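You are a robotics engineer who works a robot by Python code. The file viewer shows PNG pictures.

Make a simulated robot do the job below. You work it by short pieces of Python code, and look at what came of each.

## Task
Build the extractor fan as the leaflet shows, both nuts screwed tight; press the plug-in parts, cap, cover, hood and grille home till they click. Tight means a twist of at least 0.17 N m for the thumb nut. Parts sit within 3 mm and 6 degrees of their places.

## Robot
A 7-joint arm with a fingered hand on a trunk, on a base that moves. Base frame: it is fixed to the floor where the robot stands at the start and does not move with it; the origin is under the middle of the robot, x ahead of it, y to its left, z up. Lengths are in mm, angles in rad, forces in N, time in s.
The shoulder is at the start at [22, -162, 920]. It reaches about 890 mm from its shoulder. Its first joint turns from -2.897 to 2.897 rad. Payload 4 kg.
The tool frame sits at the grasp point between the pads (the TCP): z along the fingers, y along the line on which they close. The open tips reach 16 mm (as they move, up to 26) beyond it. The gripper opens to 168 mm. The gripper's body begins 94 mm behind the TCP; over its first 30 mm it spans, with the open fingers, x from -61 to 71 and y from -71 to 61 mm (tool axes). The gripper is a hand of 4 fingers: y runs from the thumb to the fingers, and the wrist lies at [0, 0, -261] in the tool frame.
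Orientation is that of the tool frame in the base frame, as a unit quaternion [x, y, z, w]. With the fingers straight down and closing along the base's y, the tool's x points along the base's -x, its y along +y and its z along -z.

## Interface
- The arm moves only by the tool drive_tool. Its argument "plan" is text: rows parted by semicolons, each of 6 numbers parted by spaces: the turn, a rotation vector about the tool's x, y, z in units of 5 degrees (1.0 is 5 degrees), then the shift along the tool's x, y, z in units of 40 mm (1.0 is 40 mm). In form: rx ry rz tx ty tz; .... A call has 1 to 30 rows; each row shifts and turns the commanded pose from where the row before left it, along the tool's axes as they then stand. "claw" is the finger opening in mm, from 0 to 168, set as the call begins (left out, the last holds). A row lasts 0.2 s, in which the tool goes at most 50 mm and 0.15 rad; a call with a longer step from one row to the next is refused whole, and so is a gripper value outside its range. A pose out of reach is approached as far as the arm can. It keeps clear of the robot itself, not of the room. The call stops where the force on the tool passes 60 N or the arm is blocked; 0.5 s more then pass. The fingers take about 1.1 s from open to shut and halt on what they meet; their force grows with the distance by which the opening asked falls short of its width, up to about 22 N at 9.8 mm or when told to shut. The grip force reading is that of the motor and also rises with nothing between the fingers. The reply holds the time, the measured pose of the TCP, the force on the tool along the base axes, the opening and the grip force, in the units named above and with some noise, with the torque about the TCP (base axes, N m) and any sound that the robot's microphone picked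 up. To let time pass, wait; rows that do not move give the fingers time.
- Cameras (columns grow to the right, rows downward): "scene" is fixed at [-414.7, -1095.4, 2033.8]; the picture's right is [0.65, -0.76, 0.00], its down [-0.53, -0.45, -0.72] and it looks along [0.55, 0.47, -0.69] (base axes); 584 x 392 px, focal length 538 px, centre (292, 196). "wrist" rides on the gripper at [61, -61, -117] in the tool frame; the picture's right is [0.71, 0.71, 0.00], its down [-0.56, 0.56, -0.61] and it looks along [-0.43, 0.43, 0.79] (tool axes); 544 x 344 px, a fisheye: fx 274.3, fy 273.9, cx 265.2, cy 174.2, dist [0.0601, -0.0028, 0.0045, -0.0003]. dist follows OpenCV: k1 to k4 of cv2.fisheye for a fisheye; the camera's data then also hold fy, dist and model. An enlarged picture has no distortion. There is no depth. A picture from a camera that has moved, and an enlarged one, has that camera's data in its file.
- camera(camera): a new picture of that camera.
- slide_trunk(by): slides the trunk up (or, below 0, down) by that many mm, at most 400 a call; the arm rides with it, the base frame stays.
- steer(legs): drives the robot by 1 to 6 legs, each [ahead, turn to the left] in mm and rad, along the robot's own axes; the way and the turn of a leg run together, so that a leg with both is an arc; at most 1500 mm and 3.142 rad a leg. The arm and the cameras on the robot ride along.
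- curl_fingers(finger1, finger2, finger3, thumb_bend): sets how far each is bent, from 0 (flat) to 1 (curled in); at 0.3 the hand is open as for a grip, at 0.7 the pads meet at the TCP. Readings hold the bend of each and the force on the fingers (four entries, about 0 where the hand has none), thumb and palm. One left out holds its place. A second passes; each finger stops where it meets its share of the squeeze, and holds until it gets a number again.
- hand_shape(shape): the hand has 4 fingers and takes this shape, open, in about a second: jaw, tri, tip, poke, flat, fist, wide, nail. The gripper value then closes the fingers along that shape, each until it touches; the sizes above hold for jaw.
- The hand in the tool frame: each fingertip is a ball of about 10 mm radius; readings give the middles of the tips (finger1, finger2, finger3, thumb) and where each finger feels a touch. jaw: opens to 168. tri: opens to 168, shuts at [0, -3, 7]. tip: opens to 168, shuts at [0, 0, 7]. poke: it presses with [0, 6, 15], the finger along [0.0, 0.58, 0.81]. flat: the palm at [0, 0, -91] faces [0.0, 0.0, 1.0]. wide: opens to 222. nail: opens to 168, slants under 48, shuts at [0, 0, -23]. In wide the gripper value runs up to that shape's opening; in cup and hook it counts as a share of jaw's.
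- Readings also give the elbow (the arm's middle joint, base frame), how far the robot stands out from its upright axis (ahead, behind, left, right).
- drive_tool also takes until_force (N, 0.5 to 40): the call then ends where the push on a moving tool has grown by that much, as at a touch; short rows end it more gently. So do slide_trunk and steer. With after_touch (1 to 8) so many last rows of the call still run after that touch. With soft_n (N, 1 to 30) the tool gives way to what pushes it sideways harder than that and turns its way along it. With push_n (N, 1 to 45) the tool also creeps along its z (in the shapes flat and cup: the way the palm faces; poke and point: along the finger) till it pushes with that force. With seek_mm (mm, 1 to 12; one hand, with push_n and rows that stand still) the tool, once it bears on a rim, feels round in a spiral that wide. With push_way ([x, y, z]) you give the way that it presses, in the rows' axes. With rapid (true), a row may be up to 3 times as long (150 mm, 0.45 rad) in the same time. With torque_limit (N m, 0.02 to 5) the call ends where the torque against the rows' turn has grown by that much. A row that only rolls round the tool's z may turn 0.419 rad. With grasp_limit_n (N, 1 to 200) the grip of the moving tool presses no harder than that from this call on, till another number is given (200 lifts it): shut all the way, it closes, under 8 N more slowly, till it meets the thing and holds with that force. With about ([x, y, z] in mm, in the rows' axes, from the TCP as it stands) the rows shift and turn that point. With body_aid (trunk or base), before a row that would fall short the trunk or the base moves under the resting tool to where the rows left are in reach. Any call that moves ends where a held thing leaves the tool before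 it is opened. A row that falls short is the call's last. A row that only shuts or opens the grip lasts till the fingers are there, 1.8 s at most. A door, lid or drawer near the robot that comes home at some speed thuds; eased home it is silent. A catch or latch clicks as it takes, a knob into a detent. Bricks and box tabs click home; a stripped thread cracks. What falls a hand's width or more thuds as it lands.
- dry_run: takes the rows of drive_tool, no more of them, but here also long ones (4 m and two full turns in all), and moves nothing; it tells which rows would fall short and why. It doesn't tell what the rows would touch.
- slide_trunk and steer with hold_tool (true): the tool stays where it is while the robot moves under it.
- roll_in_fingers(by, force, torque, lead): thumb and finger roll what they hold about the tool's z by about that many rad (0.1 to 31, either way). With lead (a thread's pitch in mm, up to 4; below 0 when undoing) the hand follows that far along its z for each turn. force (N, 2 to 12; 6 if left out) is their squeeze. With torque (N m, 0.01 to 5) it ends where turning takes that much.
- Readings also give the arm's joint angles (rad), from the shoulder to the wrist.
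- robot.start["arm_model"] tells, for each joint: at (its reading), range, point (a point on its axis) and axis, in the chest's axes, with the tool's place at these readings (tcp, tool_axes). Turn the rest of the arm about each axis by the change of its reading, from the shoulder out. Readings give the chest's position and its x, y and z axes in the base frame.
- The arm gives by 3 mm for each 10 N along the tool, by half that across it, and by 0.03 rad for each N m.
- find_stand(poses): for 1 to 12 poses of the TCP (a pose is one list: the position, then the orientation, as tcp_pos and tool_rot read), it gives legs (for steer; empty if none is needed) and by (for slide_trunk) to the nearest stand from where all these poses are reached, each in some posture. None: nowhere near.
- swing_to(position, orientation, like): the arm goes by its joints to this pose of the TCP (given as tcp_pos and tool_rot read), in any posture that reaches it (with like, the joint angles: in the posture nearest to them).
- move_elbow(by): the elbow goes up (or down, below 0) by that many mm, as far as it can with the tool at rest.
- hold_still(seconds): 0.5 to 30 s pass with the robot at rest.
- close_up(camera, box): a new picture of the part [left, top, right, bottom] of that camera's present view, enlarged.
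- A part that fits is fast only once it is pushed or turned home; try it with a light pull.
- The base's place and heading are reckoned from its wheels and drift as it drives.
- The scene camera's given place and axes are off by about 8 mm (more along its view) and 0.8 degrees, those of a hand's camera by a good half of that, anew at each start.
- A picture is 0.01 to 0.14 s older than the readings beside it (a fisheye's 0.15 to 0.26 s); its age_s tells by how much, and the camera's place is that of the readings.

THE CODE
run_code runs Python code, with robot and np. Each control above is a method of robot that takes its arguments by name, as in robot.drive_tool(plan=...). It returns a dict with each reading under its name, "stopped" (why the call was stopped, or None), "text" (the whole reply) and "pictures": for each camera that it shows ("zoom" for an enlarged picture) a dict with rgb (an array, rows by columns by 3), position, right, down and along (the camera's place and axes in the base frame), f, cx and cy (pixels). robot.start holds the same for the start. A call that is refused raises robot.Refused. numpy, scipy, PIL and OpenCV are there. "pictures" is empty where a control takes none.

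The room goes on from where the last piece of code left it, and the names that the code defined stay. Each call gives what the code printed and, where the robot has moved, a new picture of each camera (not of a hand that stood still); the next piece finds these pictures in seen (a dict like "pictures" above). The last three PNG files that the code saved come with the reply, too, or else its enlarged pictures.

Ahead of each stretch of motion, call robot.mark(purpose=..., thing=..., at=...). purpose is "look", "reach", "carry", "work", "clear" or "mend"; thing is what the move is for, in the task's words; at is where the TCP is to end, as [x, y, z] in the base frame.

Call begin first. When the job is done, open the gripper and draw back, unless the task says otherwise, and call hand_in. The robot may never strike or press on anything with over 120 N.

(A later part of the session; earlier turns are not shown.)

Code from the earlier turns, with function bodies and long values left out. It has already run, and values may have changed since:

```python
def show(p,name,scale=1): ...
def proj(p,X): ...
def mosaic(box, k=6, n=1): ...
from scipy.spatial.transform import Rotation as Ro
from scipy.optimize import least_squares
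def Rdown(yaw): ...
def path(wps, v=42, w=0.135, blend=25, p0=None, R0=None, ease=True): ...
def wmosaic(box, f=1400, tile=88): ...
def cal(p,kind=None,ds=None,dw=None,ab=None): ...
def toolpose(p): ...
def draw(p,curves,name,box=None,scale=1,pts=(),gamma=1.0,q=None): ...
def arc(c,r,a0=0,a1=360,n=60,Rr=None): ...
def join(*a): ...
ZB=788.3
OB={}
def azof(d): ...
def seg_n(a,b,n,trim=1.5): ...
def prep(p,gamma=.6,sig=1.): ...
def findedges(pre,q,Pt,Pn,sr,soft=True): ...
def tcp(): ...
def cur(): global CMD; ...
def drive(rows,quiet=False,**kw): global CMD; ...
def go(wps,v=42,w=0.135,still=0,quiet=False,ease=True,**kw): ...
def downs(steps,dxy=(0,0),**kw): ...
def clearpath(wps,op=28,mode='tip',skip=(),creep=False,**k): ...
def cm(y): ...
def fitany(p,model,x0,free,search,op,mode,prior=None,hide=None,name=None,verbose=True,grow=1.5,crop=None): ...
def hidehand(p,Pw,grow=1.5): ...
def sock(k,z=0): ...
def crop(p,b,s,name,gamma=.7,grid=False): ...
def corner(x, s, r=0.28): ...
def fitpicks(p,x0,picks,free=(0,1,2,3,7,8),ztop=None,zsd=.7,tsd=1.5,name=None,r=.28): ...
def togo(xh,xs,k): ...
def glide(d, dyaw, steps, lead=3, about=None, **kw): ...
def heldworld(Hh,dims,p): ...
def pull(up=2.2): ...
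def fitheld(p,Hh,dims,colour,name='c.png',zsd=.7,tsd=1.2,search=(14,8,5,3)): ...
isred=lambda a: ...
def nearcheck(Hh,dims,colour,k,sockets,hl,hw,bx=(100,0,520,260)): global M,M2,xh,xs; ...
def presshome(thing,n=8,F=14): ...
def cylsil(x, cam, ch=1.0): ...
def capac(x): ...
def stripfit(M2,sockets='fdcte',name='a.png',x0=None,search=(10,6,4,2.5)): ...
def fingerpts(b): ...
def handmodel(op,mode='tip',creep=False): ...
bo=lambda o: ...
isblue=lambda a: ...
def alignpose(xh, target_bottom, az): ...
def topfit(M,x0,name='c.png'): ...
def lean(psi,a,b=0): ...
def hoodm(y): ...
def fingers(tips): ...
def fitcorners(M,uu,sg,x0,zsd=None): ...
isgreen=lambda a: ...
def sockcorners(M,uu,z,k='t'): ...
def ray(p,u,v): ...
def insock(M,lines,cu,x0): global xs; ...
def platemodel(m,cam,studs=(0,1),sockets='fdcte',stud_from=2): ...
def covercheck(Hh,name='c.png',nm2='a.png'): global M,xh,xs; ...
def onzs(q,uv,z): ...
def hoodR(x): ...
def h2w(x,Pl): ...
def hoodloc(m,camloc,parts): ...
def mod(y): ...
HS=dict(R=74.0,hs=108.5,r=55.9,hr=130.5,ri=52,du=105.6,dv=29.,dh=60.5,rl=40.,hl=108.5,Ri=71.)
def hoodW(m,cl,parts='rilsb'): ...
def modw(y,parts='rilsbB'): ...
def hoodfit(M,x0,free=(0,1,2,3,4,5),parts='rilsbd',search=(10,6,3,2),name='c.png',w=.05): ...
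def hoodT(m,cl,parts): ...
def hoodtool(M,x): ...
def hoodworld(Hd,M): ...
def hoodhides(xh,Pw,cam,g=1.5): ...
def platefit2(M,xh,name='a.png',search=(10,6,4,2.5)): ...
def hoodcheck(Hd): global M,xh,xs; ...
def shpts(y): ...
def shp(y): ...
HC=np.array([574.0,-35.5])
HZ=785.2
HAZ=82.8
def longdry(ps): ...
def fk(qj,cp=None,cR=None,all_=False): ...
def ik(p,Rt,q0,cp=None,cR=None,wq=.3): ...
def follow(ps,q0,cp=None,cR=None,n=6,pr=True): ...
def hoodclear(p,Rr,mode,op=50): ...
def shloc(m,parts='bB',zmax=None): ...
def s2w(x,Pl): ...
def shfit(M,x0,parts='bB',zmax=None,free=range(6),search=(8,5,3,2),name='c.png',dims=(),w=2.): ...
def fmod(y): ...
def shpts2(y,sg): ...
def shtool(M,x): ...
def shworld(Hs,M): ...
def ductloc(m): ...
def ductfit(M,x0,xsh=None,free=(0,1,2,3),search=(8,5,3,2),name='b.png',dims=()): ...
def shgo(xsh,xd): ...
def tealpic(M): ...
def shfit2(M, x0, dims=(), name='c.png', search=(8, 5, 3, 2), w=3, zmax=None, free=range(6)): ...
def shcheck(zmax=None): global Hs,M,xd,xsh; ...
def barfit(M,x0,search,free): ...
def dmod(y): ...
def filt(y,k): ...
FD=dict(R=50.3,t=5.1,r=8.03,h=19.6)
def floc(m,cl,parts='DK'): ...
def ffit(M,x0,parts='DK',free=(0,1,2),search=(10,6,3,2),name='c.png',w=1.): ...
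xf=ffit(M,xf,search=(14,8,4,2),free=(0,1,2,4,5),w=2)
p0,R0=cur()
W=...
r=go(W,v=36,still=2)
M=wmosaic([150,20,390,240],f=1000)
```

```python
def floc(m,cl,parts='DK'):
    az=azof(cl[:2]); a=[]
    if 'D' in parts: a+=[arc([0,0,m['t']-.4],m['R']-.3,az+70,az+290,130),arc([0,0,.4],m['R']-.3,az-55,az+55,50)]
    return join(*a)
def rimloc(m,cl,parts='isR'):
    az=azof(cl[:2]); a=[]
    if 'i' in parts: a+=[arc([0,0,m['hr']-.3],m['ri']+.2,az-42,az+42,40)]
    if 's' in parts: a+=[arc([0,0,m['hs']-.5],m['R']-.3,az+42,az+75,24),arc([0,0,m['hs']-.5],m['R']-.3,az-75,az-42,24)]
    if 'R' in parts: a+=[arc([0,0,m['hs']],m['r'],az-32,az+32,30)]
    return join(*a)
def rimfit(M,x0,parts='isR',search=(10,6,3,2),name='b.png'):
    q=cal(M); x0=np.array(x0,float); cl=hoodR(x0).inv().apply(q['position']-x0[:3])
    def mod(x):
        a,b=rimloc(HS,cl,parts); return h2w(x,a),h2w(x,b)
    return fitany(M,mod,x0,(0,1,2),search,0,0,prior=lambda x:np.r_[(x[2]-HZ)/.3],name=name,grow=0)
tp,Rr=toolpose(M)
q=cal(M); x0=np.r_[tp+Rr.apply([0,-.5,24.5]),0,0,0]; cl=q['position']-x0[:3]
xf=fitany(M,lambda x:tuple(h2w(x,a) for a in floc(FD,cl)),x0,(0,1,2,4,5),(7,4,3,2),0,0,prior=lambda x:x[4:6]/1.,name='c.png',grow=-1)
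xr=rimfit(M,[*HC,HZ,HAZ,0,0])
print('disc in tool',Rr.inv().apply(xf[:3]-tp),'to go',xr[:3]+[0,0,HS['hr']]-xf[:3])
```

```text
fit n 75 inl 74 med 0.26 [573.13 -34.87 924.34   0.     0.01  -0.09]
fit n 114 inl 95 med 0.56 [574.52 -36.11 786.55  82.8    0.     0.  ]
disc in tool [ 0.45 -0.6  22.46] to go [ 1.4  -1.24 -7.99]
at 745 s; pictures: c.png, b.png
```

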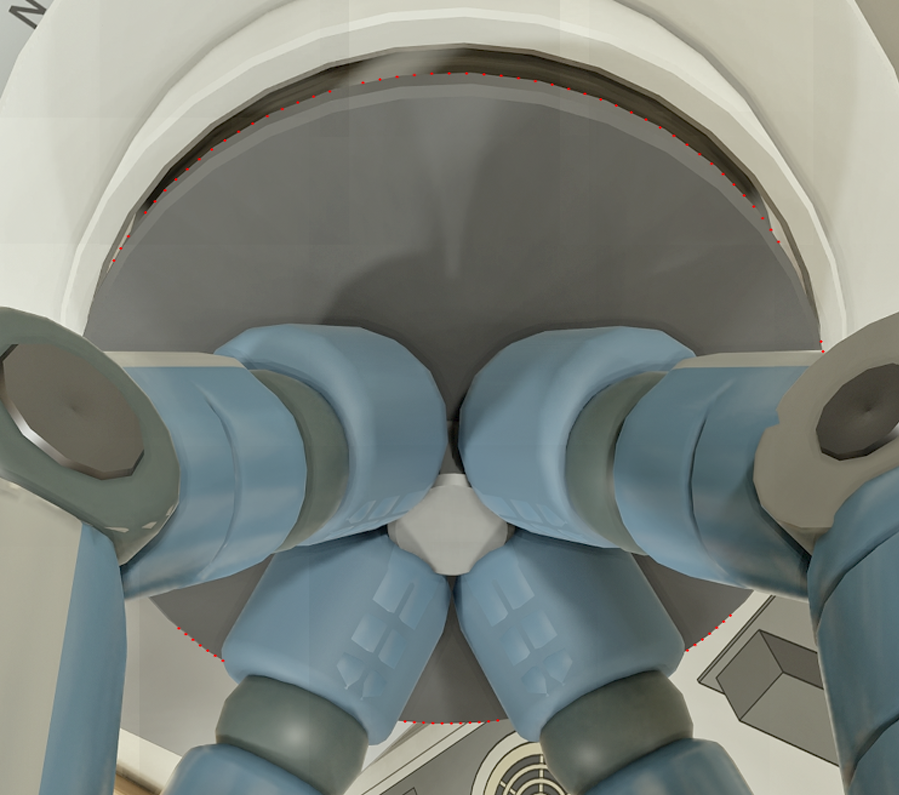

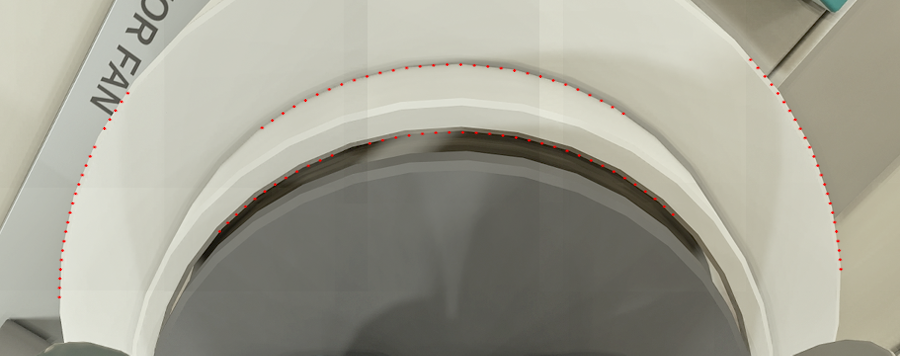

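```python
r=glide([1.0,-0.8],0,[2.5,2.5,2,2,2,3,3.5,3.5,3,2.5,2,1.5,1.2,1.2,1.2],lead=2,until_force=2.5); print(r['stopped'],r['fingertips'])
M=wmosaic([150,20,390,240],f=1000); show(M,'a.png',1100/M['rgb'].shape[1])
```

```text
t 748.6 tcp [574.9, -35.5, 916.6] yaw -105.0 tilt [-0.02 -0.16] F [0.6, 0.0, 0.2] T [0.01, 0.02, -0.04] op 16.2 ff [9.3, 10.8, 10.6, 0.0, 12.0] STOP: stopped in row 15: the force on the tool changed by as much as was asked; the commanded pose now lies on the r {'touch': [[7.3, -1.0, 5.0], [0.8, 7.7, 5.5], [-8.2, 0.1, 5.3], [0.5, -9.9, 6.7]]}
stopped in row 15: the force on the tool changed by as much as was asked; the commanded pose now lies on the row's line, as far along as the tool got [[15.2, 0.6, 5.2], [-0.5, 14.0, 4.6], [-15.2, -0.5, 5.1], [0.0, -15.2, 5.7]]
at 749 s; pictures: scene, wrist, a.png
```

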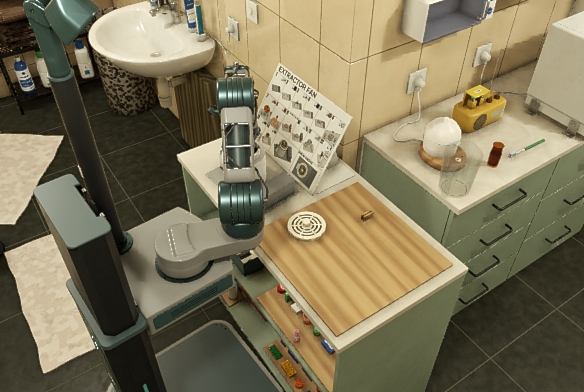

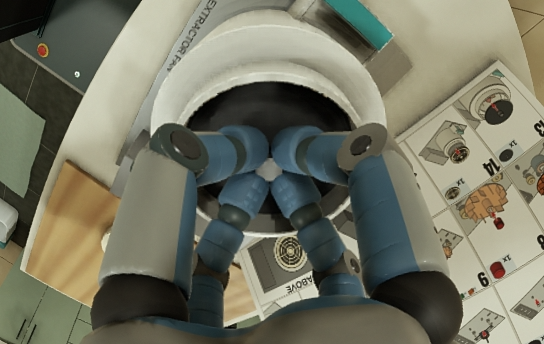

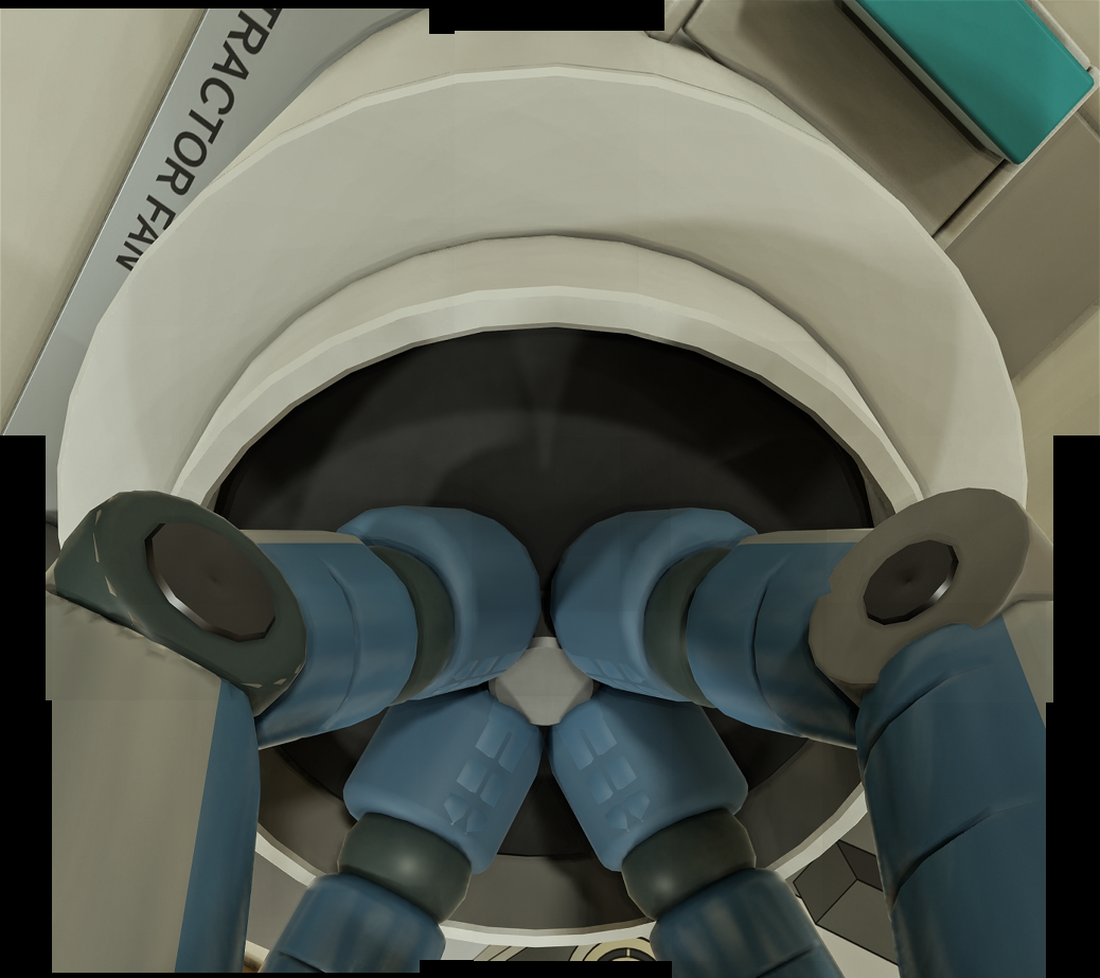

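```python
p0,R0=cur()
robot.mark(purpose='clear',thing='filter',at=list((p0+[0,0,38]).round(1)))
r=drive([np.zeros(6)]+path([(p0+[0,0,36],R0)],v=16,ease=False),claw=32)
Mfl=wmosaic([170,40,370,230],f=1000); show(Mfl,'b.png',900/Mfl['rgb'].shape[1])
W=[([560,-150,955],Rdown(-105)),([526,-335,885],Rdown(-105)),([523,-355,852],Rdown(-105),20)]
if clearpath(W,op=36,mode='jaw')>12:
    robot.mark(purpose='reach',thing='grille',at=[523,-355,819.5])
    r=go(W,v=42,claw=38,still=2)
    M=wmosaic([140,10,400,230],f=1000); show(M,'a.png',1100/M['rgb'].shape[1]); print(M['rgb'].shape)
```

```text
t 750.5 tcp [574.7, -35.4, 950.2] yaw -105.0 tilt [ 0.05 -0.25] F [-0.1, -0.1, -0.1] T [0.01, 0.01, -0.03] op 31.8 ff [0.0, 0.0, 0.0, 0.0, 0.1]  {}
[(18.3, 'gk', array([ 523., -355.,  852.])), (18.9, 'hoodtop', array([573., -44., 952.])), (33.5, 'grille', array([ 523., -355.,  852.]))]
t 753.4 tcp [522.4, -354.2, 848.3] yaw -105.0 tilt [-0.02 -0.16] F [0.9, -0.3, 0.3] T [-0.02, 0.04, 0.01] op 38.9 ff [0.0, 0.0, 0.1, 0.0, 0.0]  {'mean force': [0.64, -0.07, 0.06]}
(948, 1154, 3)
at 753 s; pictures: scene, wrist, b.png, a.png
```

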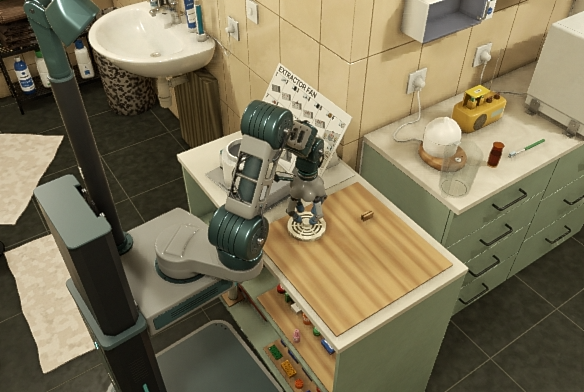

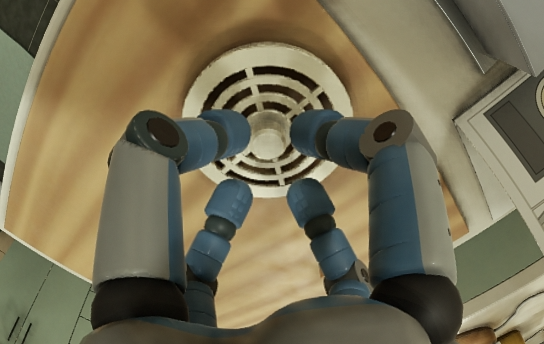

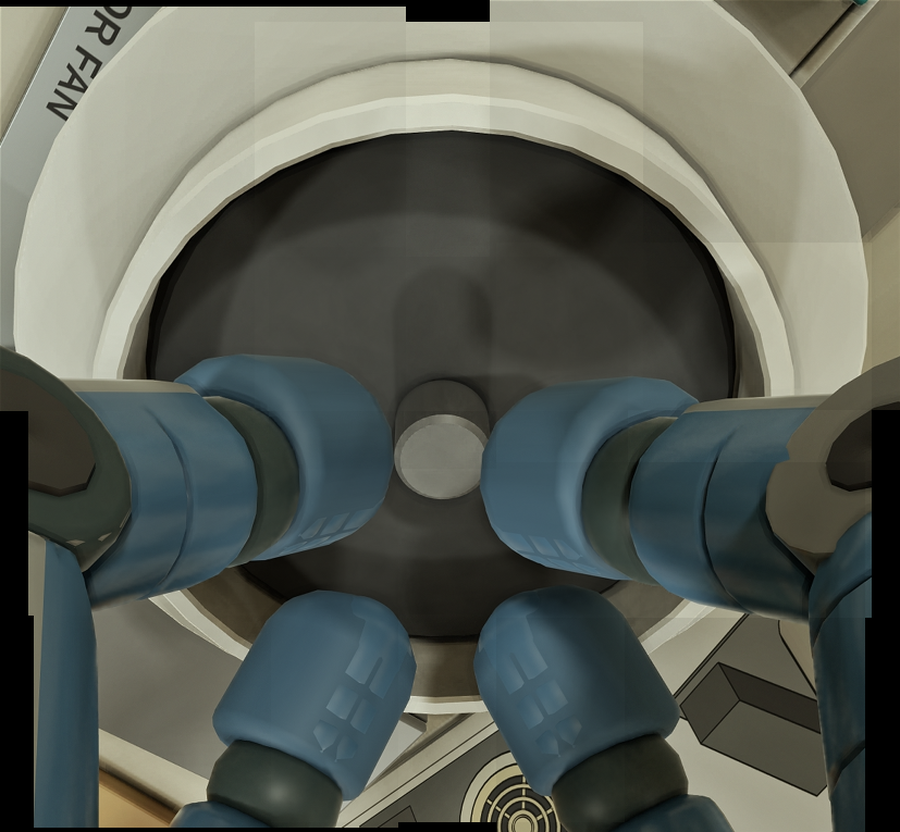

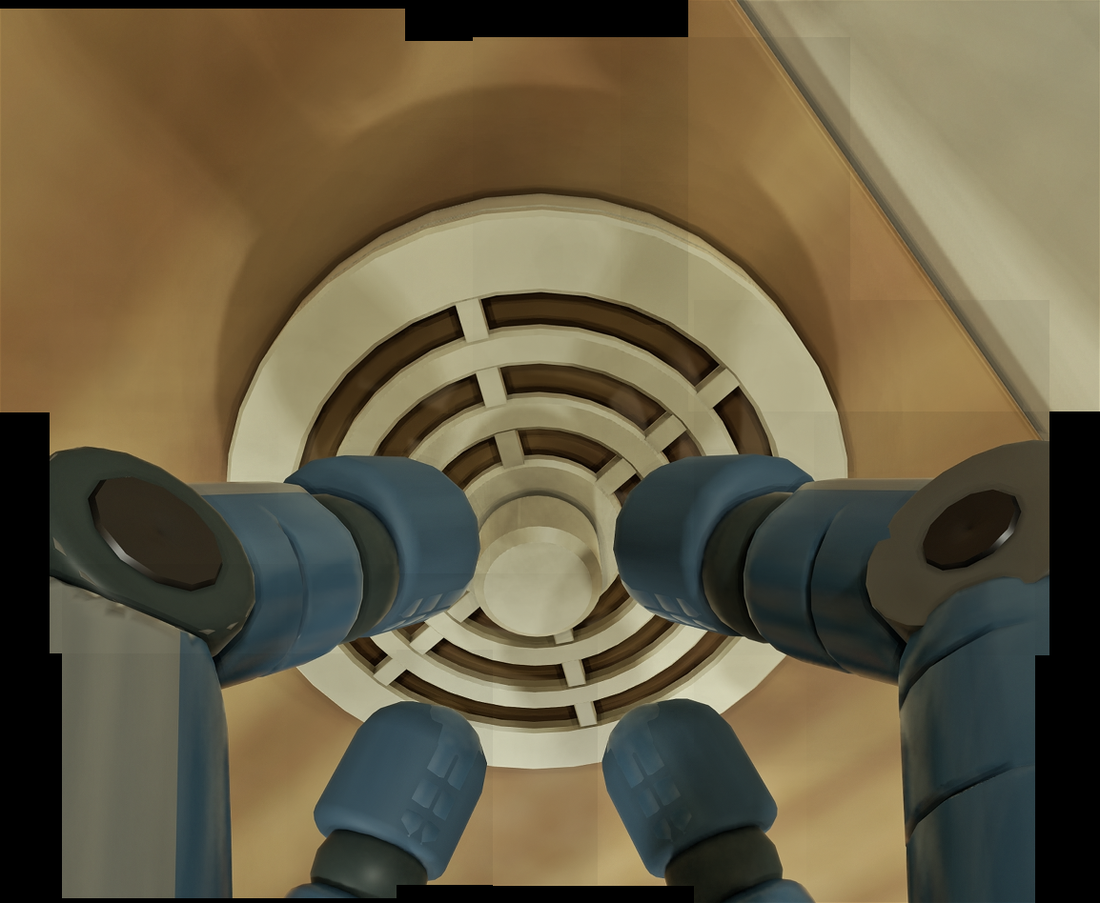

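```python
S=robot.camera(camera='scene')['pictures']['scene']
Sg=mosaic([280,200,335,250],k=6,n=3); qg=cal(Sg); q=cal(M)
GD=dict(R=61.,t=13.,ri=47.,r=11.,h=31.,sw=1.9)
def gloc(m,cl,parts='DIKS'):
    az=azof(cl[:2]); a=[]
    if 'D' in parts: a+=[arc([0,0,m['t']-.4],m['R']-.3,az+62,az+298,130),arc([0,0,.4],m['R']-.3,az-25,az+25,26)]
    if 'I' in parts: a+=[arc([0,0,m['t']-.3],m['ri'],az-50,az+50,50)]
    if 'K' in parts: a+=[arc([0,0,m['h']-.5],m['r']-.4,az+110,az+250,24)]
    if 'S' in parts:
        for k in range(6):
            Rk=Ro.from_euler('z',60*k,degrees=True)
            for s in(1,-1):
                for r0,r1 in((41.5,46),(30.5,35)): a.append(tuple(Rk.apply(b) for b in seg_n([r0,s*m['sw'],m['t']-.8],[r1,s*m['sw'],m['t']-.8],3,1)))
    if 'b' in parts: a+=[arc([0,0,.4],m['R']-.3,az-75,az+75,50),arc([0,0,m['t']-.3],m['ri'],az-60,az+60,40),arc([0,0,m['t']-.4],m['R']-.3,az+100,az+115,6),arc([0,0,m['t']-.4],m['R']-.3,az-115,az-100,6)]
    return join(*a)
kg=['R','t','ri','r','h','sw']
def gm(y,k):
    m=dict(zip(kg,y[3:9])); x=np.r_[y[:2]+(y[9:11] if k else 0),ZB,y[2],0,0]; cl=hoodR(x).inv().apply((qg if k else q)['position']-x[:3]); return tuple(h2w(x,a) for a in gloc(m,cl,'b' if k else 'DIKS'))
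y=np.r_[522.5,-354.3,74.3,[GD[k] for k in kg],-1,0]; PG=[prep(M),prep(Sg)]; QG=[q,qg]
for sr in (14,9,6,4,2.5):
    D=[findedges(PG[k],QG[k],*gm(y,k),sr*(.5 if k else 1)) for k in range(2)]; D[0][2][hidehand(M,gm(y,0)[0],0.5)]=False
    f=lambda y:np.r_[np.concatenate([((proj(QG[k],gm(y,k)[0][ok])-E[ok])*nr[ok]).sum(1) for k,(E,nr,ok) in enumerate(D)]),y[9:]/2,(y[6]-11)/.3]
    y=least_squares(f,y,loss='cauchy',f_scale=max(sr/4,.7)).x
print(y.round(2),np.median(abs(f(y)))); yG=y.copy()
_=draw(M,[gm(y,0)[0][D[0][2]]],'a.png',(200,170,930,850),1.4,gamma=.7); _=draw(Sg,[gm(y,1)[0]],'h.png',scale=3)
```

```text
[ 522.42 -355.67   74.39   60.77   13.12   47.89   12.41   27.95    2.23    0.93    0.83] 0.21804141410527617
at 753 s; pictures: a.png, h.png
```

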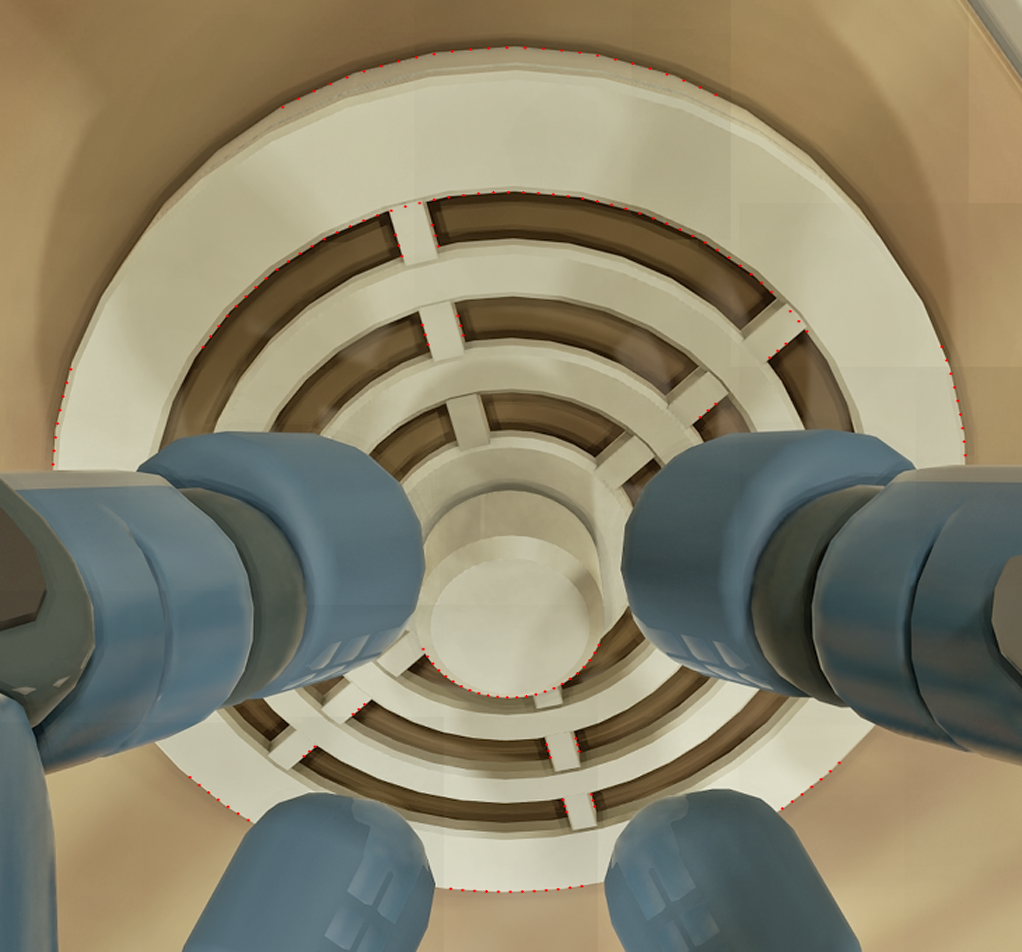

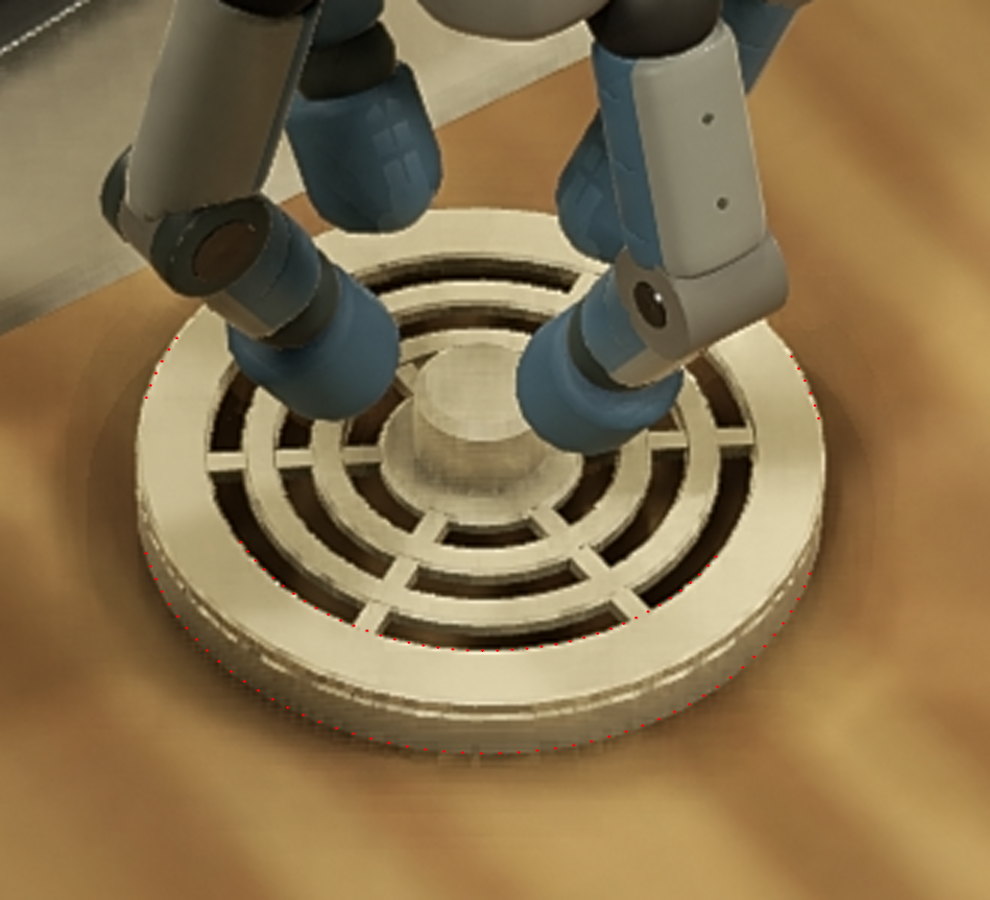

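```python
GD.update(dict(zip(kg,yG[3:9]))); print(tcp()-cur()[0])
r=downs([4,5,5,5,4,2.5,2,1.5,1.2,1,1,1],dxy=(-0.2,-1.0),until_force=2.5,claw=34); print(r['stopped'],r['fingertips'])
def gfit(M,x0,parts='DIS',free=(0,1,2,3),search=(10,6,3,2),name='c.png',w=1.,grow=.5):
    q=cal(M); x0=np.array(x0,float); cl=hoodR(x0).inv().apply(q['position']-x0[:3])
    return fitany(M,lambda x:tuple(h2w(x,a) for a in gloc(GD,cl,parts)),x0,free,search,0,0,prior=lambda x:(x[4:6]-x0[4:6])/w,name=name,grow=grow)
M=wmosaic([150,30,390,240],f=1000); xg=gfit(M,[522.4,-355.7,ZB,74.4,0,0],search=(12,8,4,2)); print(toolpose(M)[0])
```

```text
[-0.6  0.8 -3.7]
t 756.5 tcp [523.6, -356.4, 820.2] yaw -105.0 tilt [-0.02 -0.16] F [1.0, -0.5, -0.2] T [0.01, -0.01, 0.0] op 34.1 ff [0.0, 0.0, 0.0, 0.0, 0.1] STOP: stopped in row 12: the force on the tool changed by as much as was asked; the commanded pose now lies on the r {}
stopped in row 12: the force on the tool changed by as much as was asked; the commanded pose now lies on the row's line, as far along as the tool got [[25.7, 0.0, 6.9], [0.5, 26.1, 6.9], [-25.7, -1.0, 7.4], [0.5, -27.1, 6.4]]
fit n 132 inl 130 med 0.25 [ 522.92 -356.45  788.91   74.33    0.      0.  ]
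[ 523.6 -356.4  820.2]
at 756 s; pictures: scene, wrist, c.png
```

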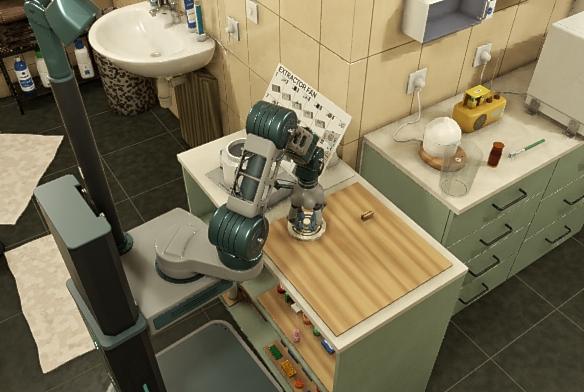

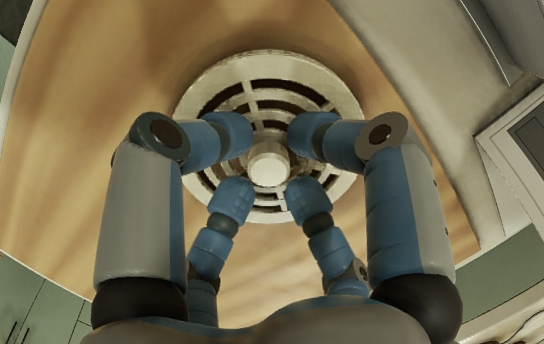

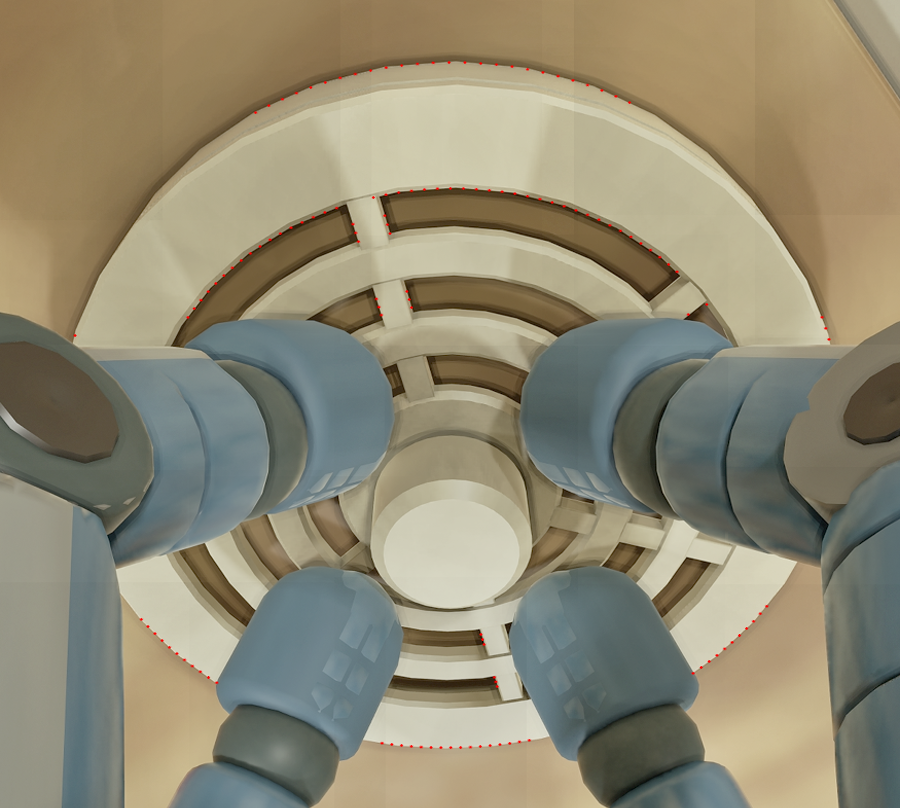

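```python
r=drive([np.zeros(6)],claw=15,grasp_limit_n=15); print(r['fingertips'],r['bend'])
ff=r['finger forces']
if min(ff[0],ff[1],ff[2],ff[4])>3:
    OB.pop('grille',None); OB.pop('gk',None); p0,R0=cur(); Rg=Rdown(-105+8.4)
    W=[(p0+[0,0,22],R0,10),([535,-290,905],Rdown(-103)),([560,-160,970],Rdown(-99)),([574,-42,968],Rg,30),([574.3,-36.0,955],Rg,12)]
    robot.mark(purpose='carry',thing='grille',at=[574.3,-36,937])
    r=go(W,v=36,still=2); print(r['fingertips'])
    M=wmosaic([140,10,400,240],f=1000); show(M,'a.png',1100/M['rgb'].shape[1])
```

```text
t 757.8 tcp [523.6, -356.4, 820.0] yaw -105.0 tilt [-0.02 -0.16] F [0.0, -0.1, -0.1] T [-0.01, -0.01, 0.0] op 24.2 ff [8.0, 7.7, 8.6, 0.0, 7.6]  {'mean force': [-0.13, 0.2, 0.31], 'touch': [[11.9, 0.0, 6.4], [-0.1, 12.4, 5.2], [-12.5, -0.3, 6.1], [-0.1, -11.3, 5.7]]}
[[18.8, -0.5, 5.3], [-0.2, 18.9, 6.1], [-18.9, 0.4, 5.5], [0.0, -18.7, 4.9]] [0.66, 0.66, 0.66, 0.64]
t 761.5 tcp [574.9, -34.5, 954.4] yaw -96.8 tilt [ 0.23 -0.26] F [-0.3, 0.3, -0.6] T [-0.02, 0.02, 0.05] op 22.8 ff [8.9, 8.8, 9.8, 0.0, 8.5]  {'mean force': [-0.09, 0.41, -0.29], 'touch': [[11.6, 0.4, 6.0], [0.3, 12.2, 5.8], [-12.0, -0.1, 6.9], [-0.4, -11.6, 5.3]]}
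[[18.8, -0.5, 5.3], [-0.2, 18.9, 6.1], [-18.9, 0.4, 5.5], [0.5, -18.3, 5.4]]
at 762 s; pictures: scene, wrist, a.png
```

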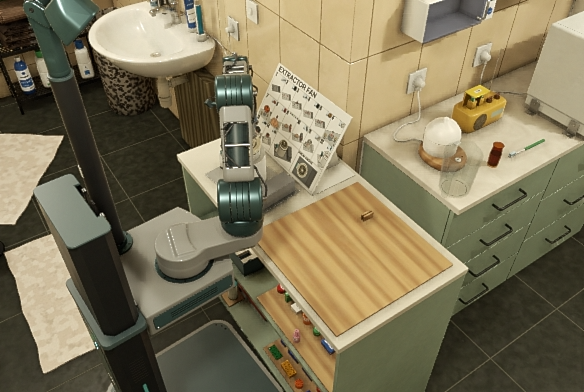

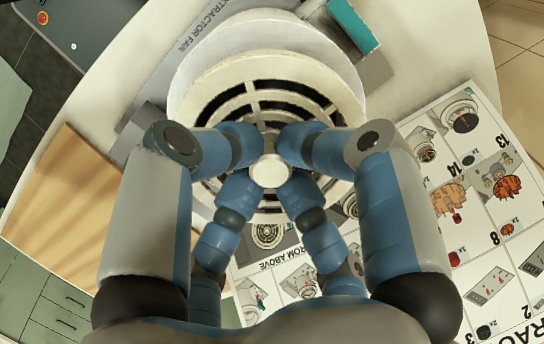

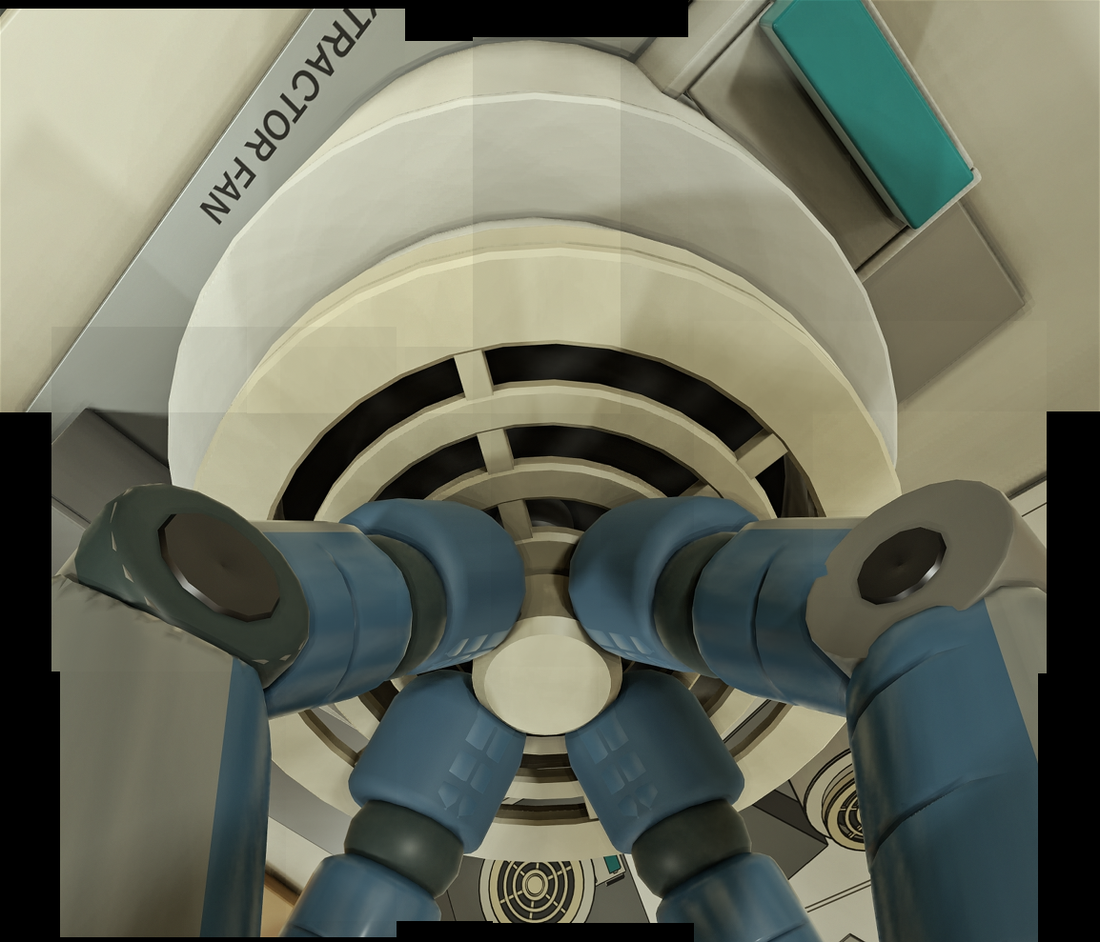

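```python
def rimloc(m,cl,parts='sb'):
    az=azof(cl[:2]); a=[]
    if 's' in parts: a+=[arc([0,0,m['hs']-.5],m['R']-.3,az+42,az+72,24),arc([0,0,m['hs']-.5],m['R']-.3,az-68,az-36,24)]
    if 'b' in parts: a+=[arc([0,0,.5],m['R']-.3,az-14,az+22,24)]
    return join(*a)
def gcheck():
    global M,xg,xr
    M=wmosaic([140,10,400,240],f=1000); tp,Rr=toolpose(M)
    xg=gfit(M,np.r_[tp+Rr.apply([0,-.3,31.2]),82.6,.2,.2],free=range(6),search=(7,4,3,2),w=.5)
    xr=rimfit(M,[*HC,HZ,HAZ,0,0],parts='sb',search=(12,6,3,2))
    d=xr[:3]+[0,0,HS['hr']]-xg[:3]; print('grille in tool',Rr.inv().apply(xg[:3]-tp),'to go',d,'spoke',xg[3],'reading-cmd',tcp()-cur()[0]); return d
d=gcheck()
```

```text
fit n 84 inl 77 med 0.30 [574.84 -33.94 924.39  83.07   0.09   0.29]
fit n 61 inl 53 med 0.46 [574.26 -35.83 786.15  82.8    0.     0.  ]
grille in tool [ 0.67 -0.26 30.  ] to go [-0.59 -1.89 -8.44] spoke 83.06719198963867 reading-cmd [ 0.6  1.5 -0.6]
at 762 s; pictures: c.png, b.png
```

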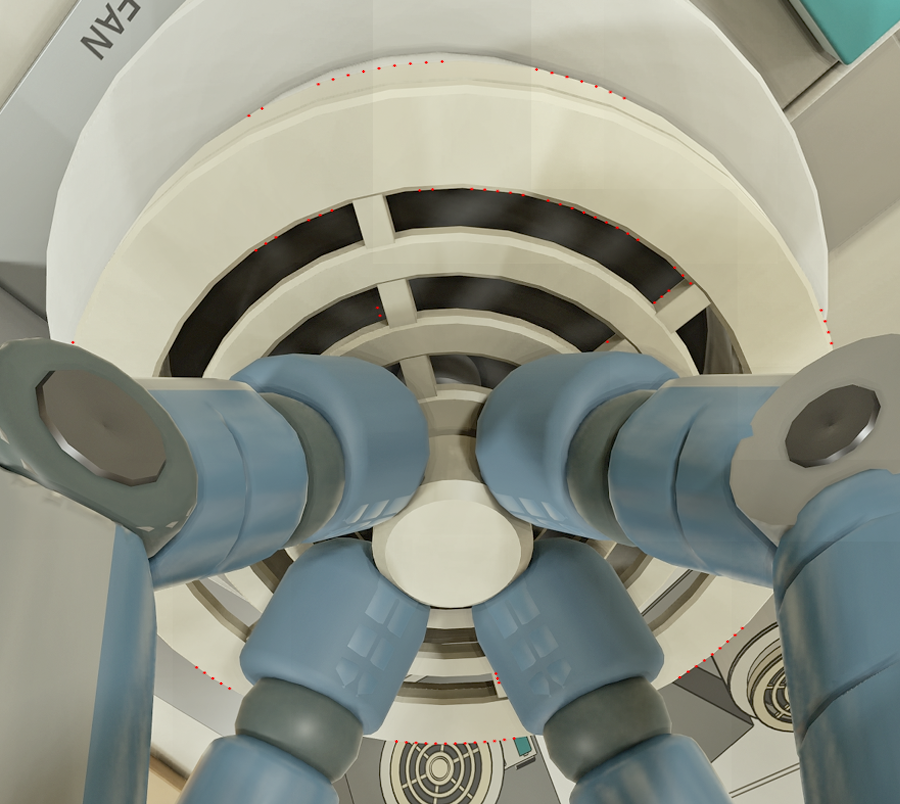

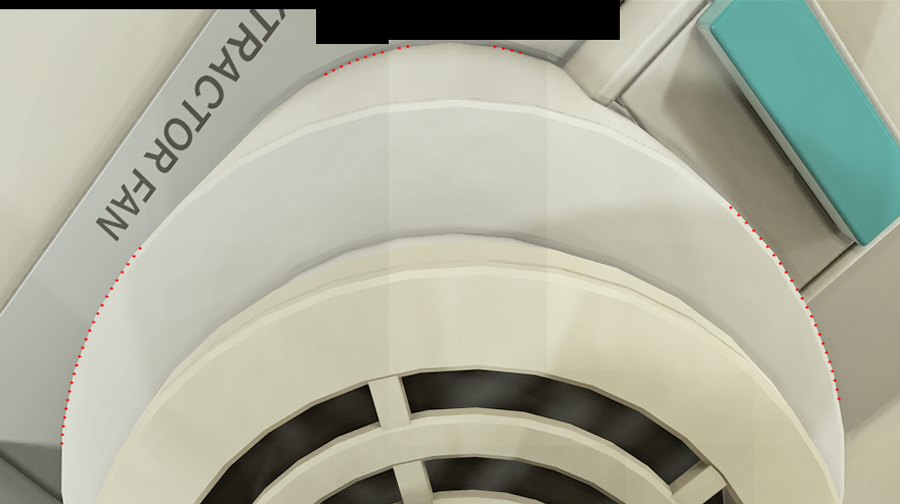

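```python
r=glide([-0.5,-1.3],0,[2,2,1.6,0,0],lead=2)
d=gcheck()
```

```text
t 762.6 tcp [574.0, -35.8, 948.3] yaw -96.8 tilt [ 0.31 -0.18] F [0.6, -0.3, 0.5] T [0.02, -0.01, -0.03] op 22.8 ff [8.9, 8.7, 9.7, 0.0, 8.5]  {'mean force': [-0.06, -0.05, -0.54], 'touch': [[11.9, 0.3, 5.4], [0.5, 12.7, 6.4], [-12.2, -0.5, 6.4], [1.2, -11.7, 5.5]]}
fit n 72 inl 65 med 0.30 [573.94 -35.2  918.29  81.51   0.15   0.26]
fit n 55 inl 44 med 0.36 [573.44 -35.59 785.96  82.8    0.     0.  ]
grille in tool [ 0.66 -0.31 30.01] to go [-0.5  -0.39 -2.53] spoke 81.5075977855594 reading-cmd [ 0.2  1.5 -1.1]
at 763 s; pictures: scene, wrist, c.png, b.png
```

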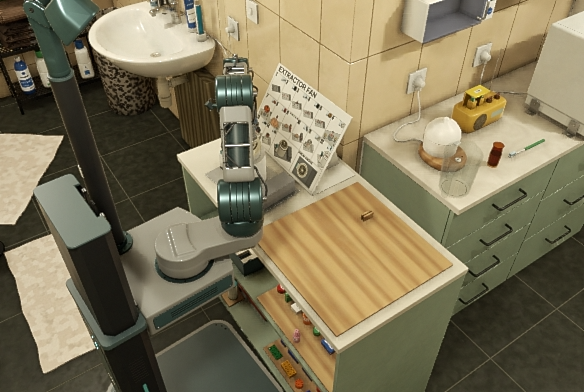

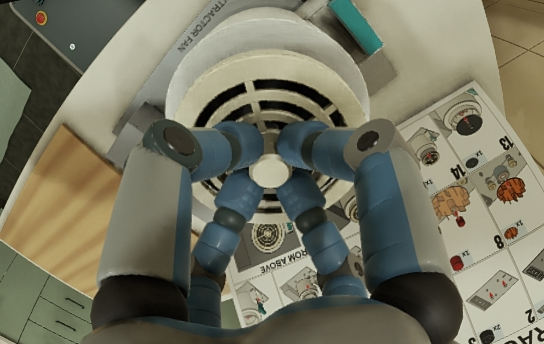

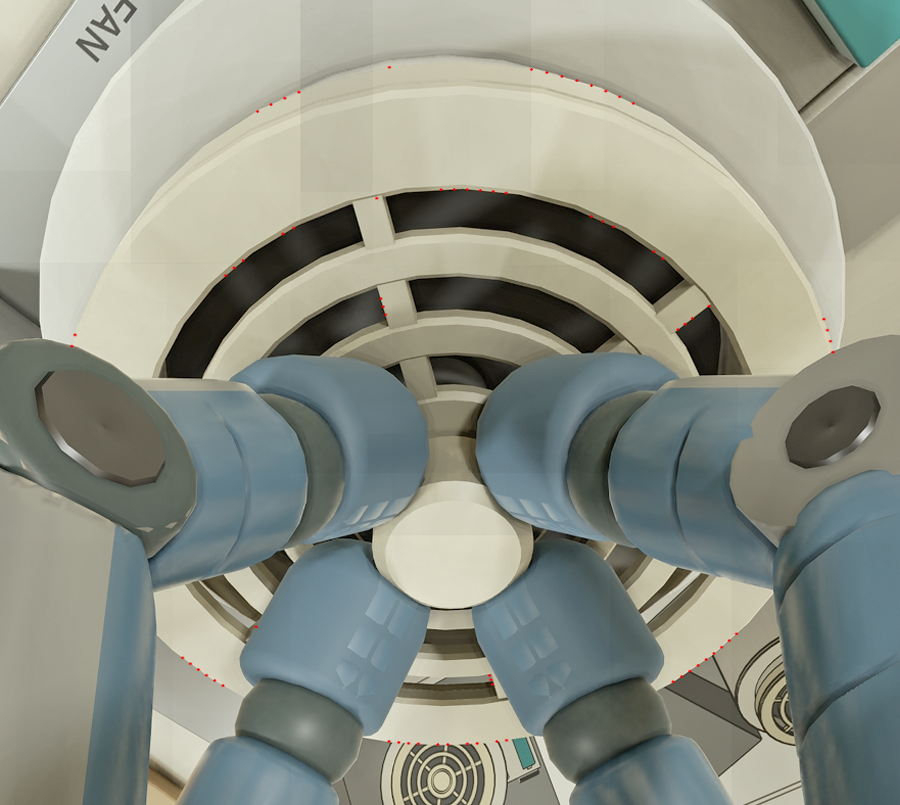

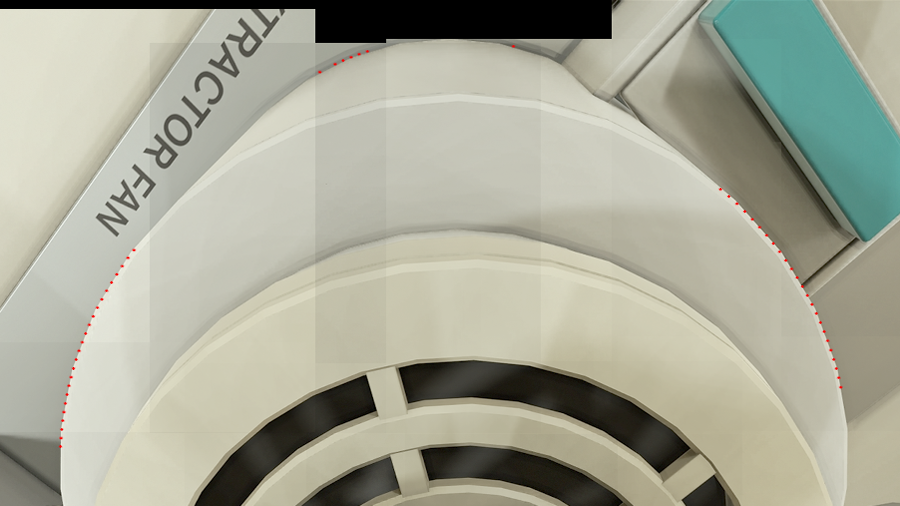

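```python
r=glide([-0.3,-0.2],0,[1.5]*11,lead=1,until_force=4); print(r['stopped'],r.get('heard'))
```

```text
t 765.3 tcp [573.2, -36.1, 935.7] yaw -96.6 tilt [ 0.23 -0.26] F [0.3, 1.1, -1.8] T [-0.05, -0.03, -0.01] op 23.0 ff [11.7, 11.1, 11.8, 0.0, 10.2] STOP: stopped in row 11: the force on the tool changed by as much as was asked; the commanded pose now lies on the r {'touch': [[12.4, -0.9, 6.2], [-0.6, 12.2, 5.5], [-12.1, -0.4, 6.7], [0.1, -11.2, 5.8]], 'heard': 'snap'}
stopped in row 11: the force on the tool changed by as much as was asked; the commanded pose now lies on the row's line, as far along as the tool got snap
at 765 s; pictures: scene, wrist
```

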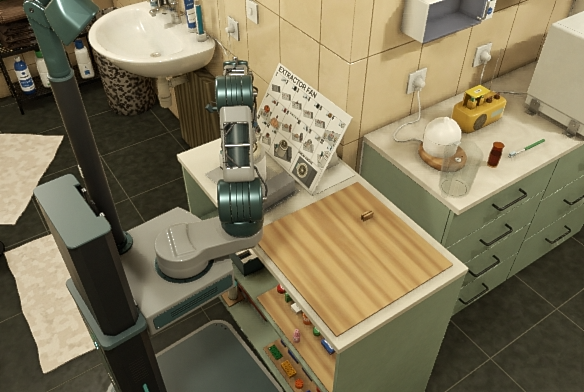

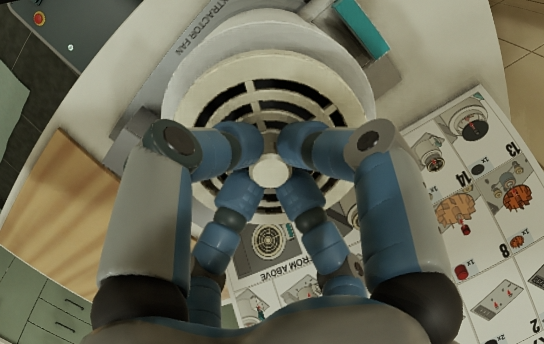

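```python
robot.mark(purpose='work',thing='grille',at=[573.2,-36.1,936.8])
print(pull(1.2))
d=gcheck()
```

```text
t 766.2 tcp [573.2, -36.2, 935.8] yaw -96.6 tilt [ 0.31 -0.18] F [-0.1, 2.7, -4.3] T [0.02, -0.01, 0.03] op 23.0 ff [13.0, 11.8, 11.7, 0.1, 10.4]  {'mean force': [-0.02, 3.22, -4.65], 'touch': [[12.0, 0.0, 6.0], [0.3, 12.1, 5.8], [-11.5, -0.2, 5.9], [1.3, -12.0, 6.3]]}
(-4.65, None)
fit n 75 inl 73 med 0.27 [573.22 -35.52 905.75  81.83  -0.21  -0.17]
fit n 68 inl 59 med 0.63 [573.62 -35.94 785.55  82.8    0.     0.  ]
grille in tool [ 0.75 -0.23 30.05] to go [ 0.39 -0.42  9.6 ] spoke 81.8298740695565 reading-cmd [-0.11  1.53 -2.43]
at 766 s; pictures: scene, wrist, c.png, b.png
```

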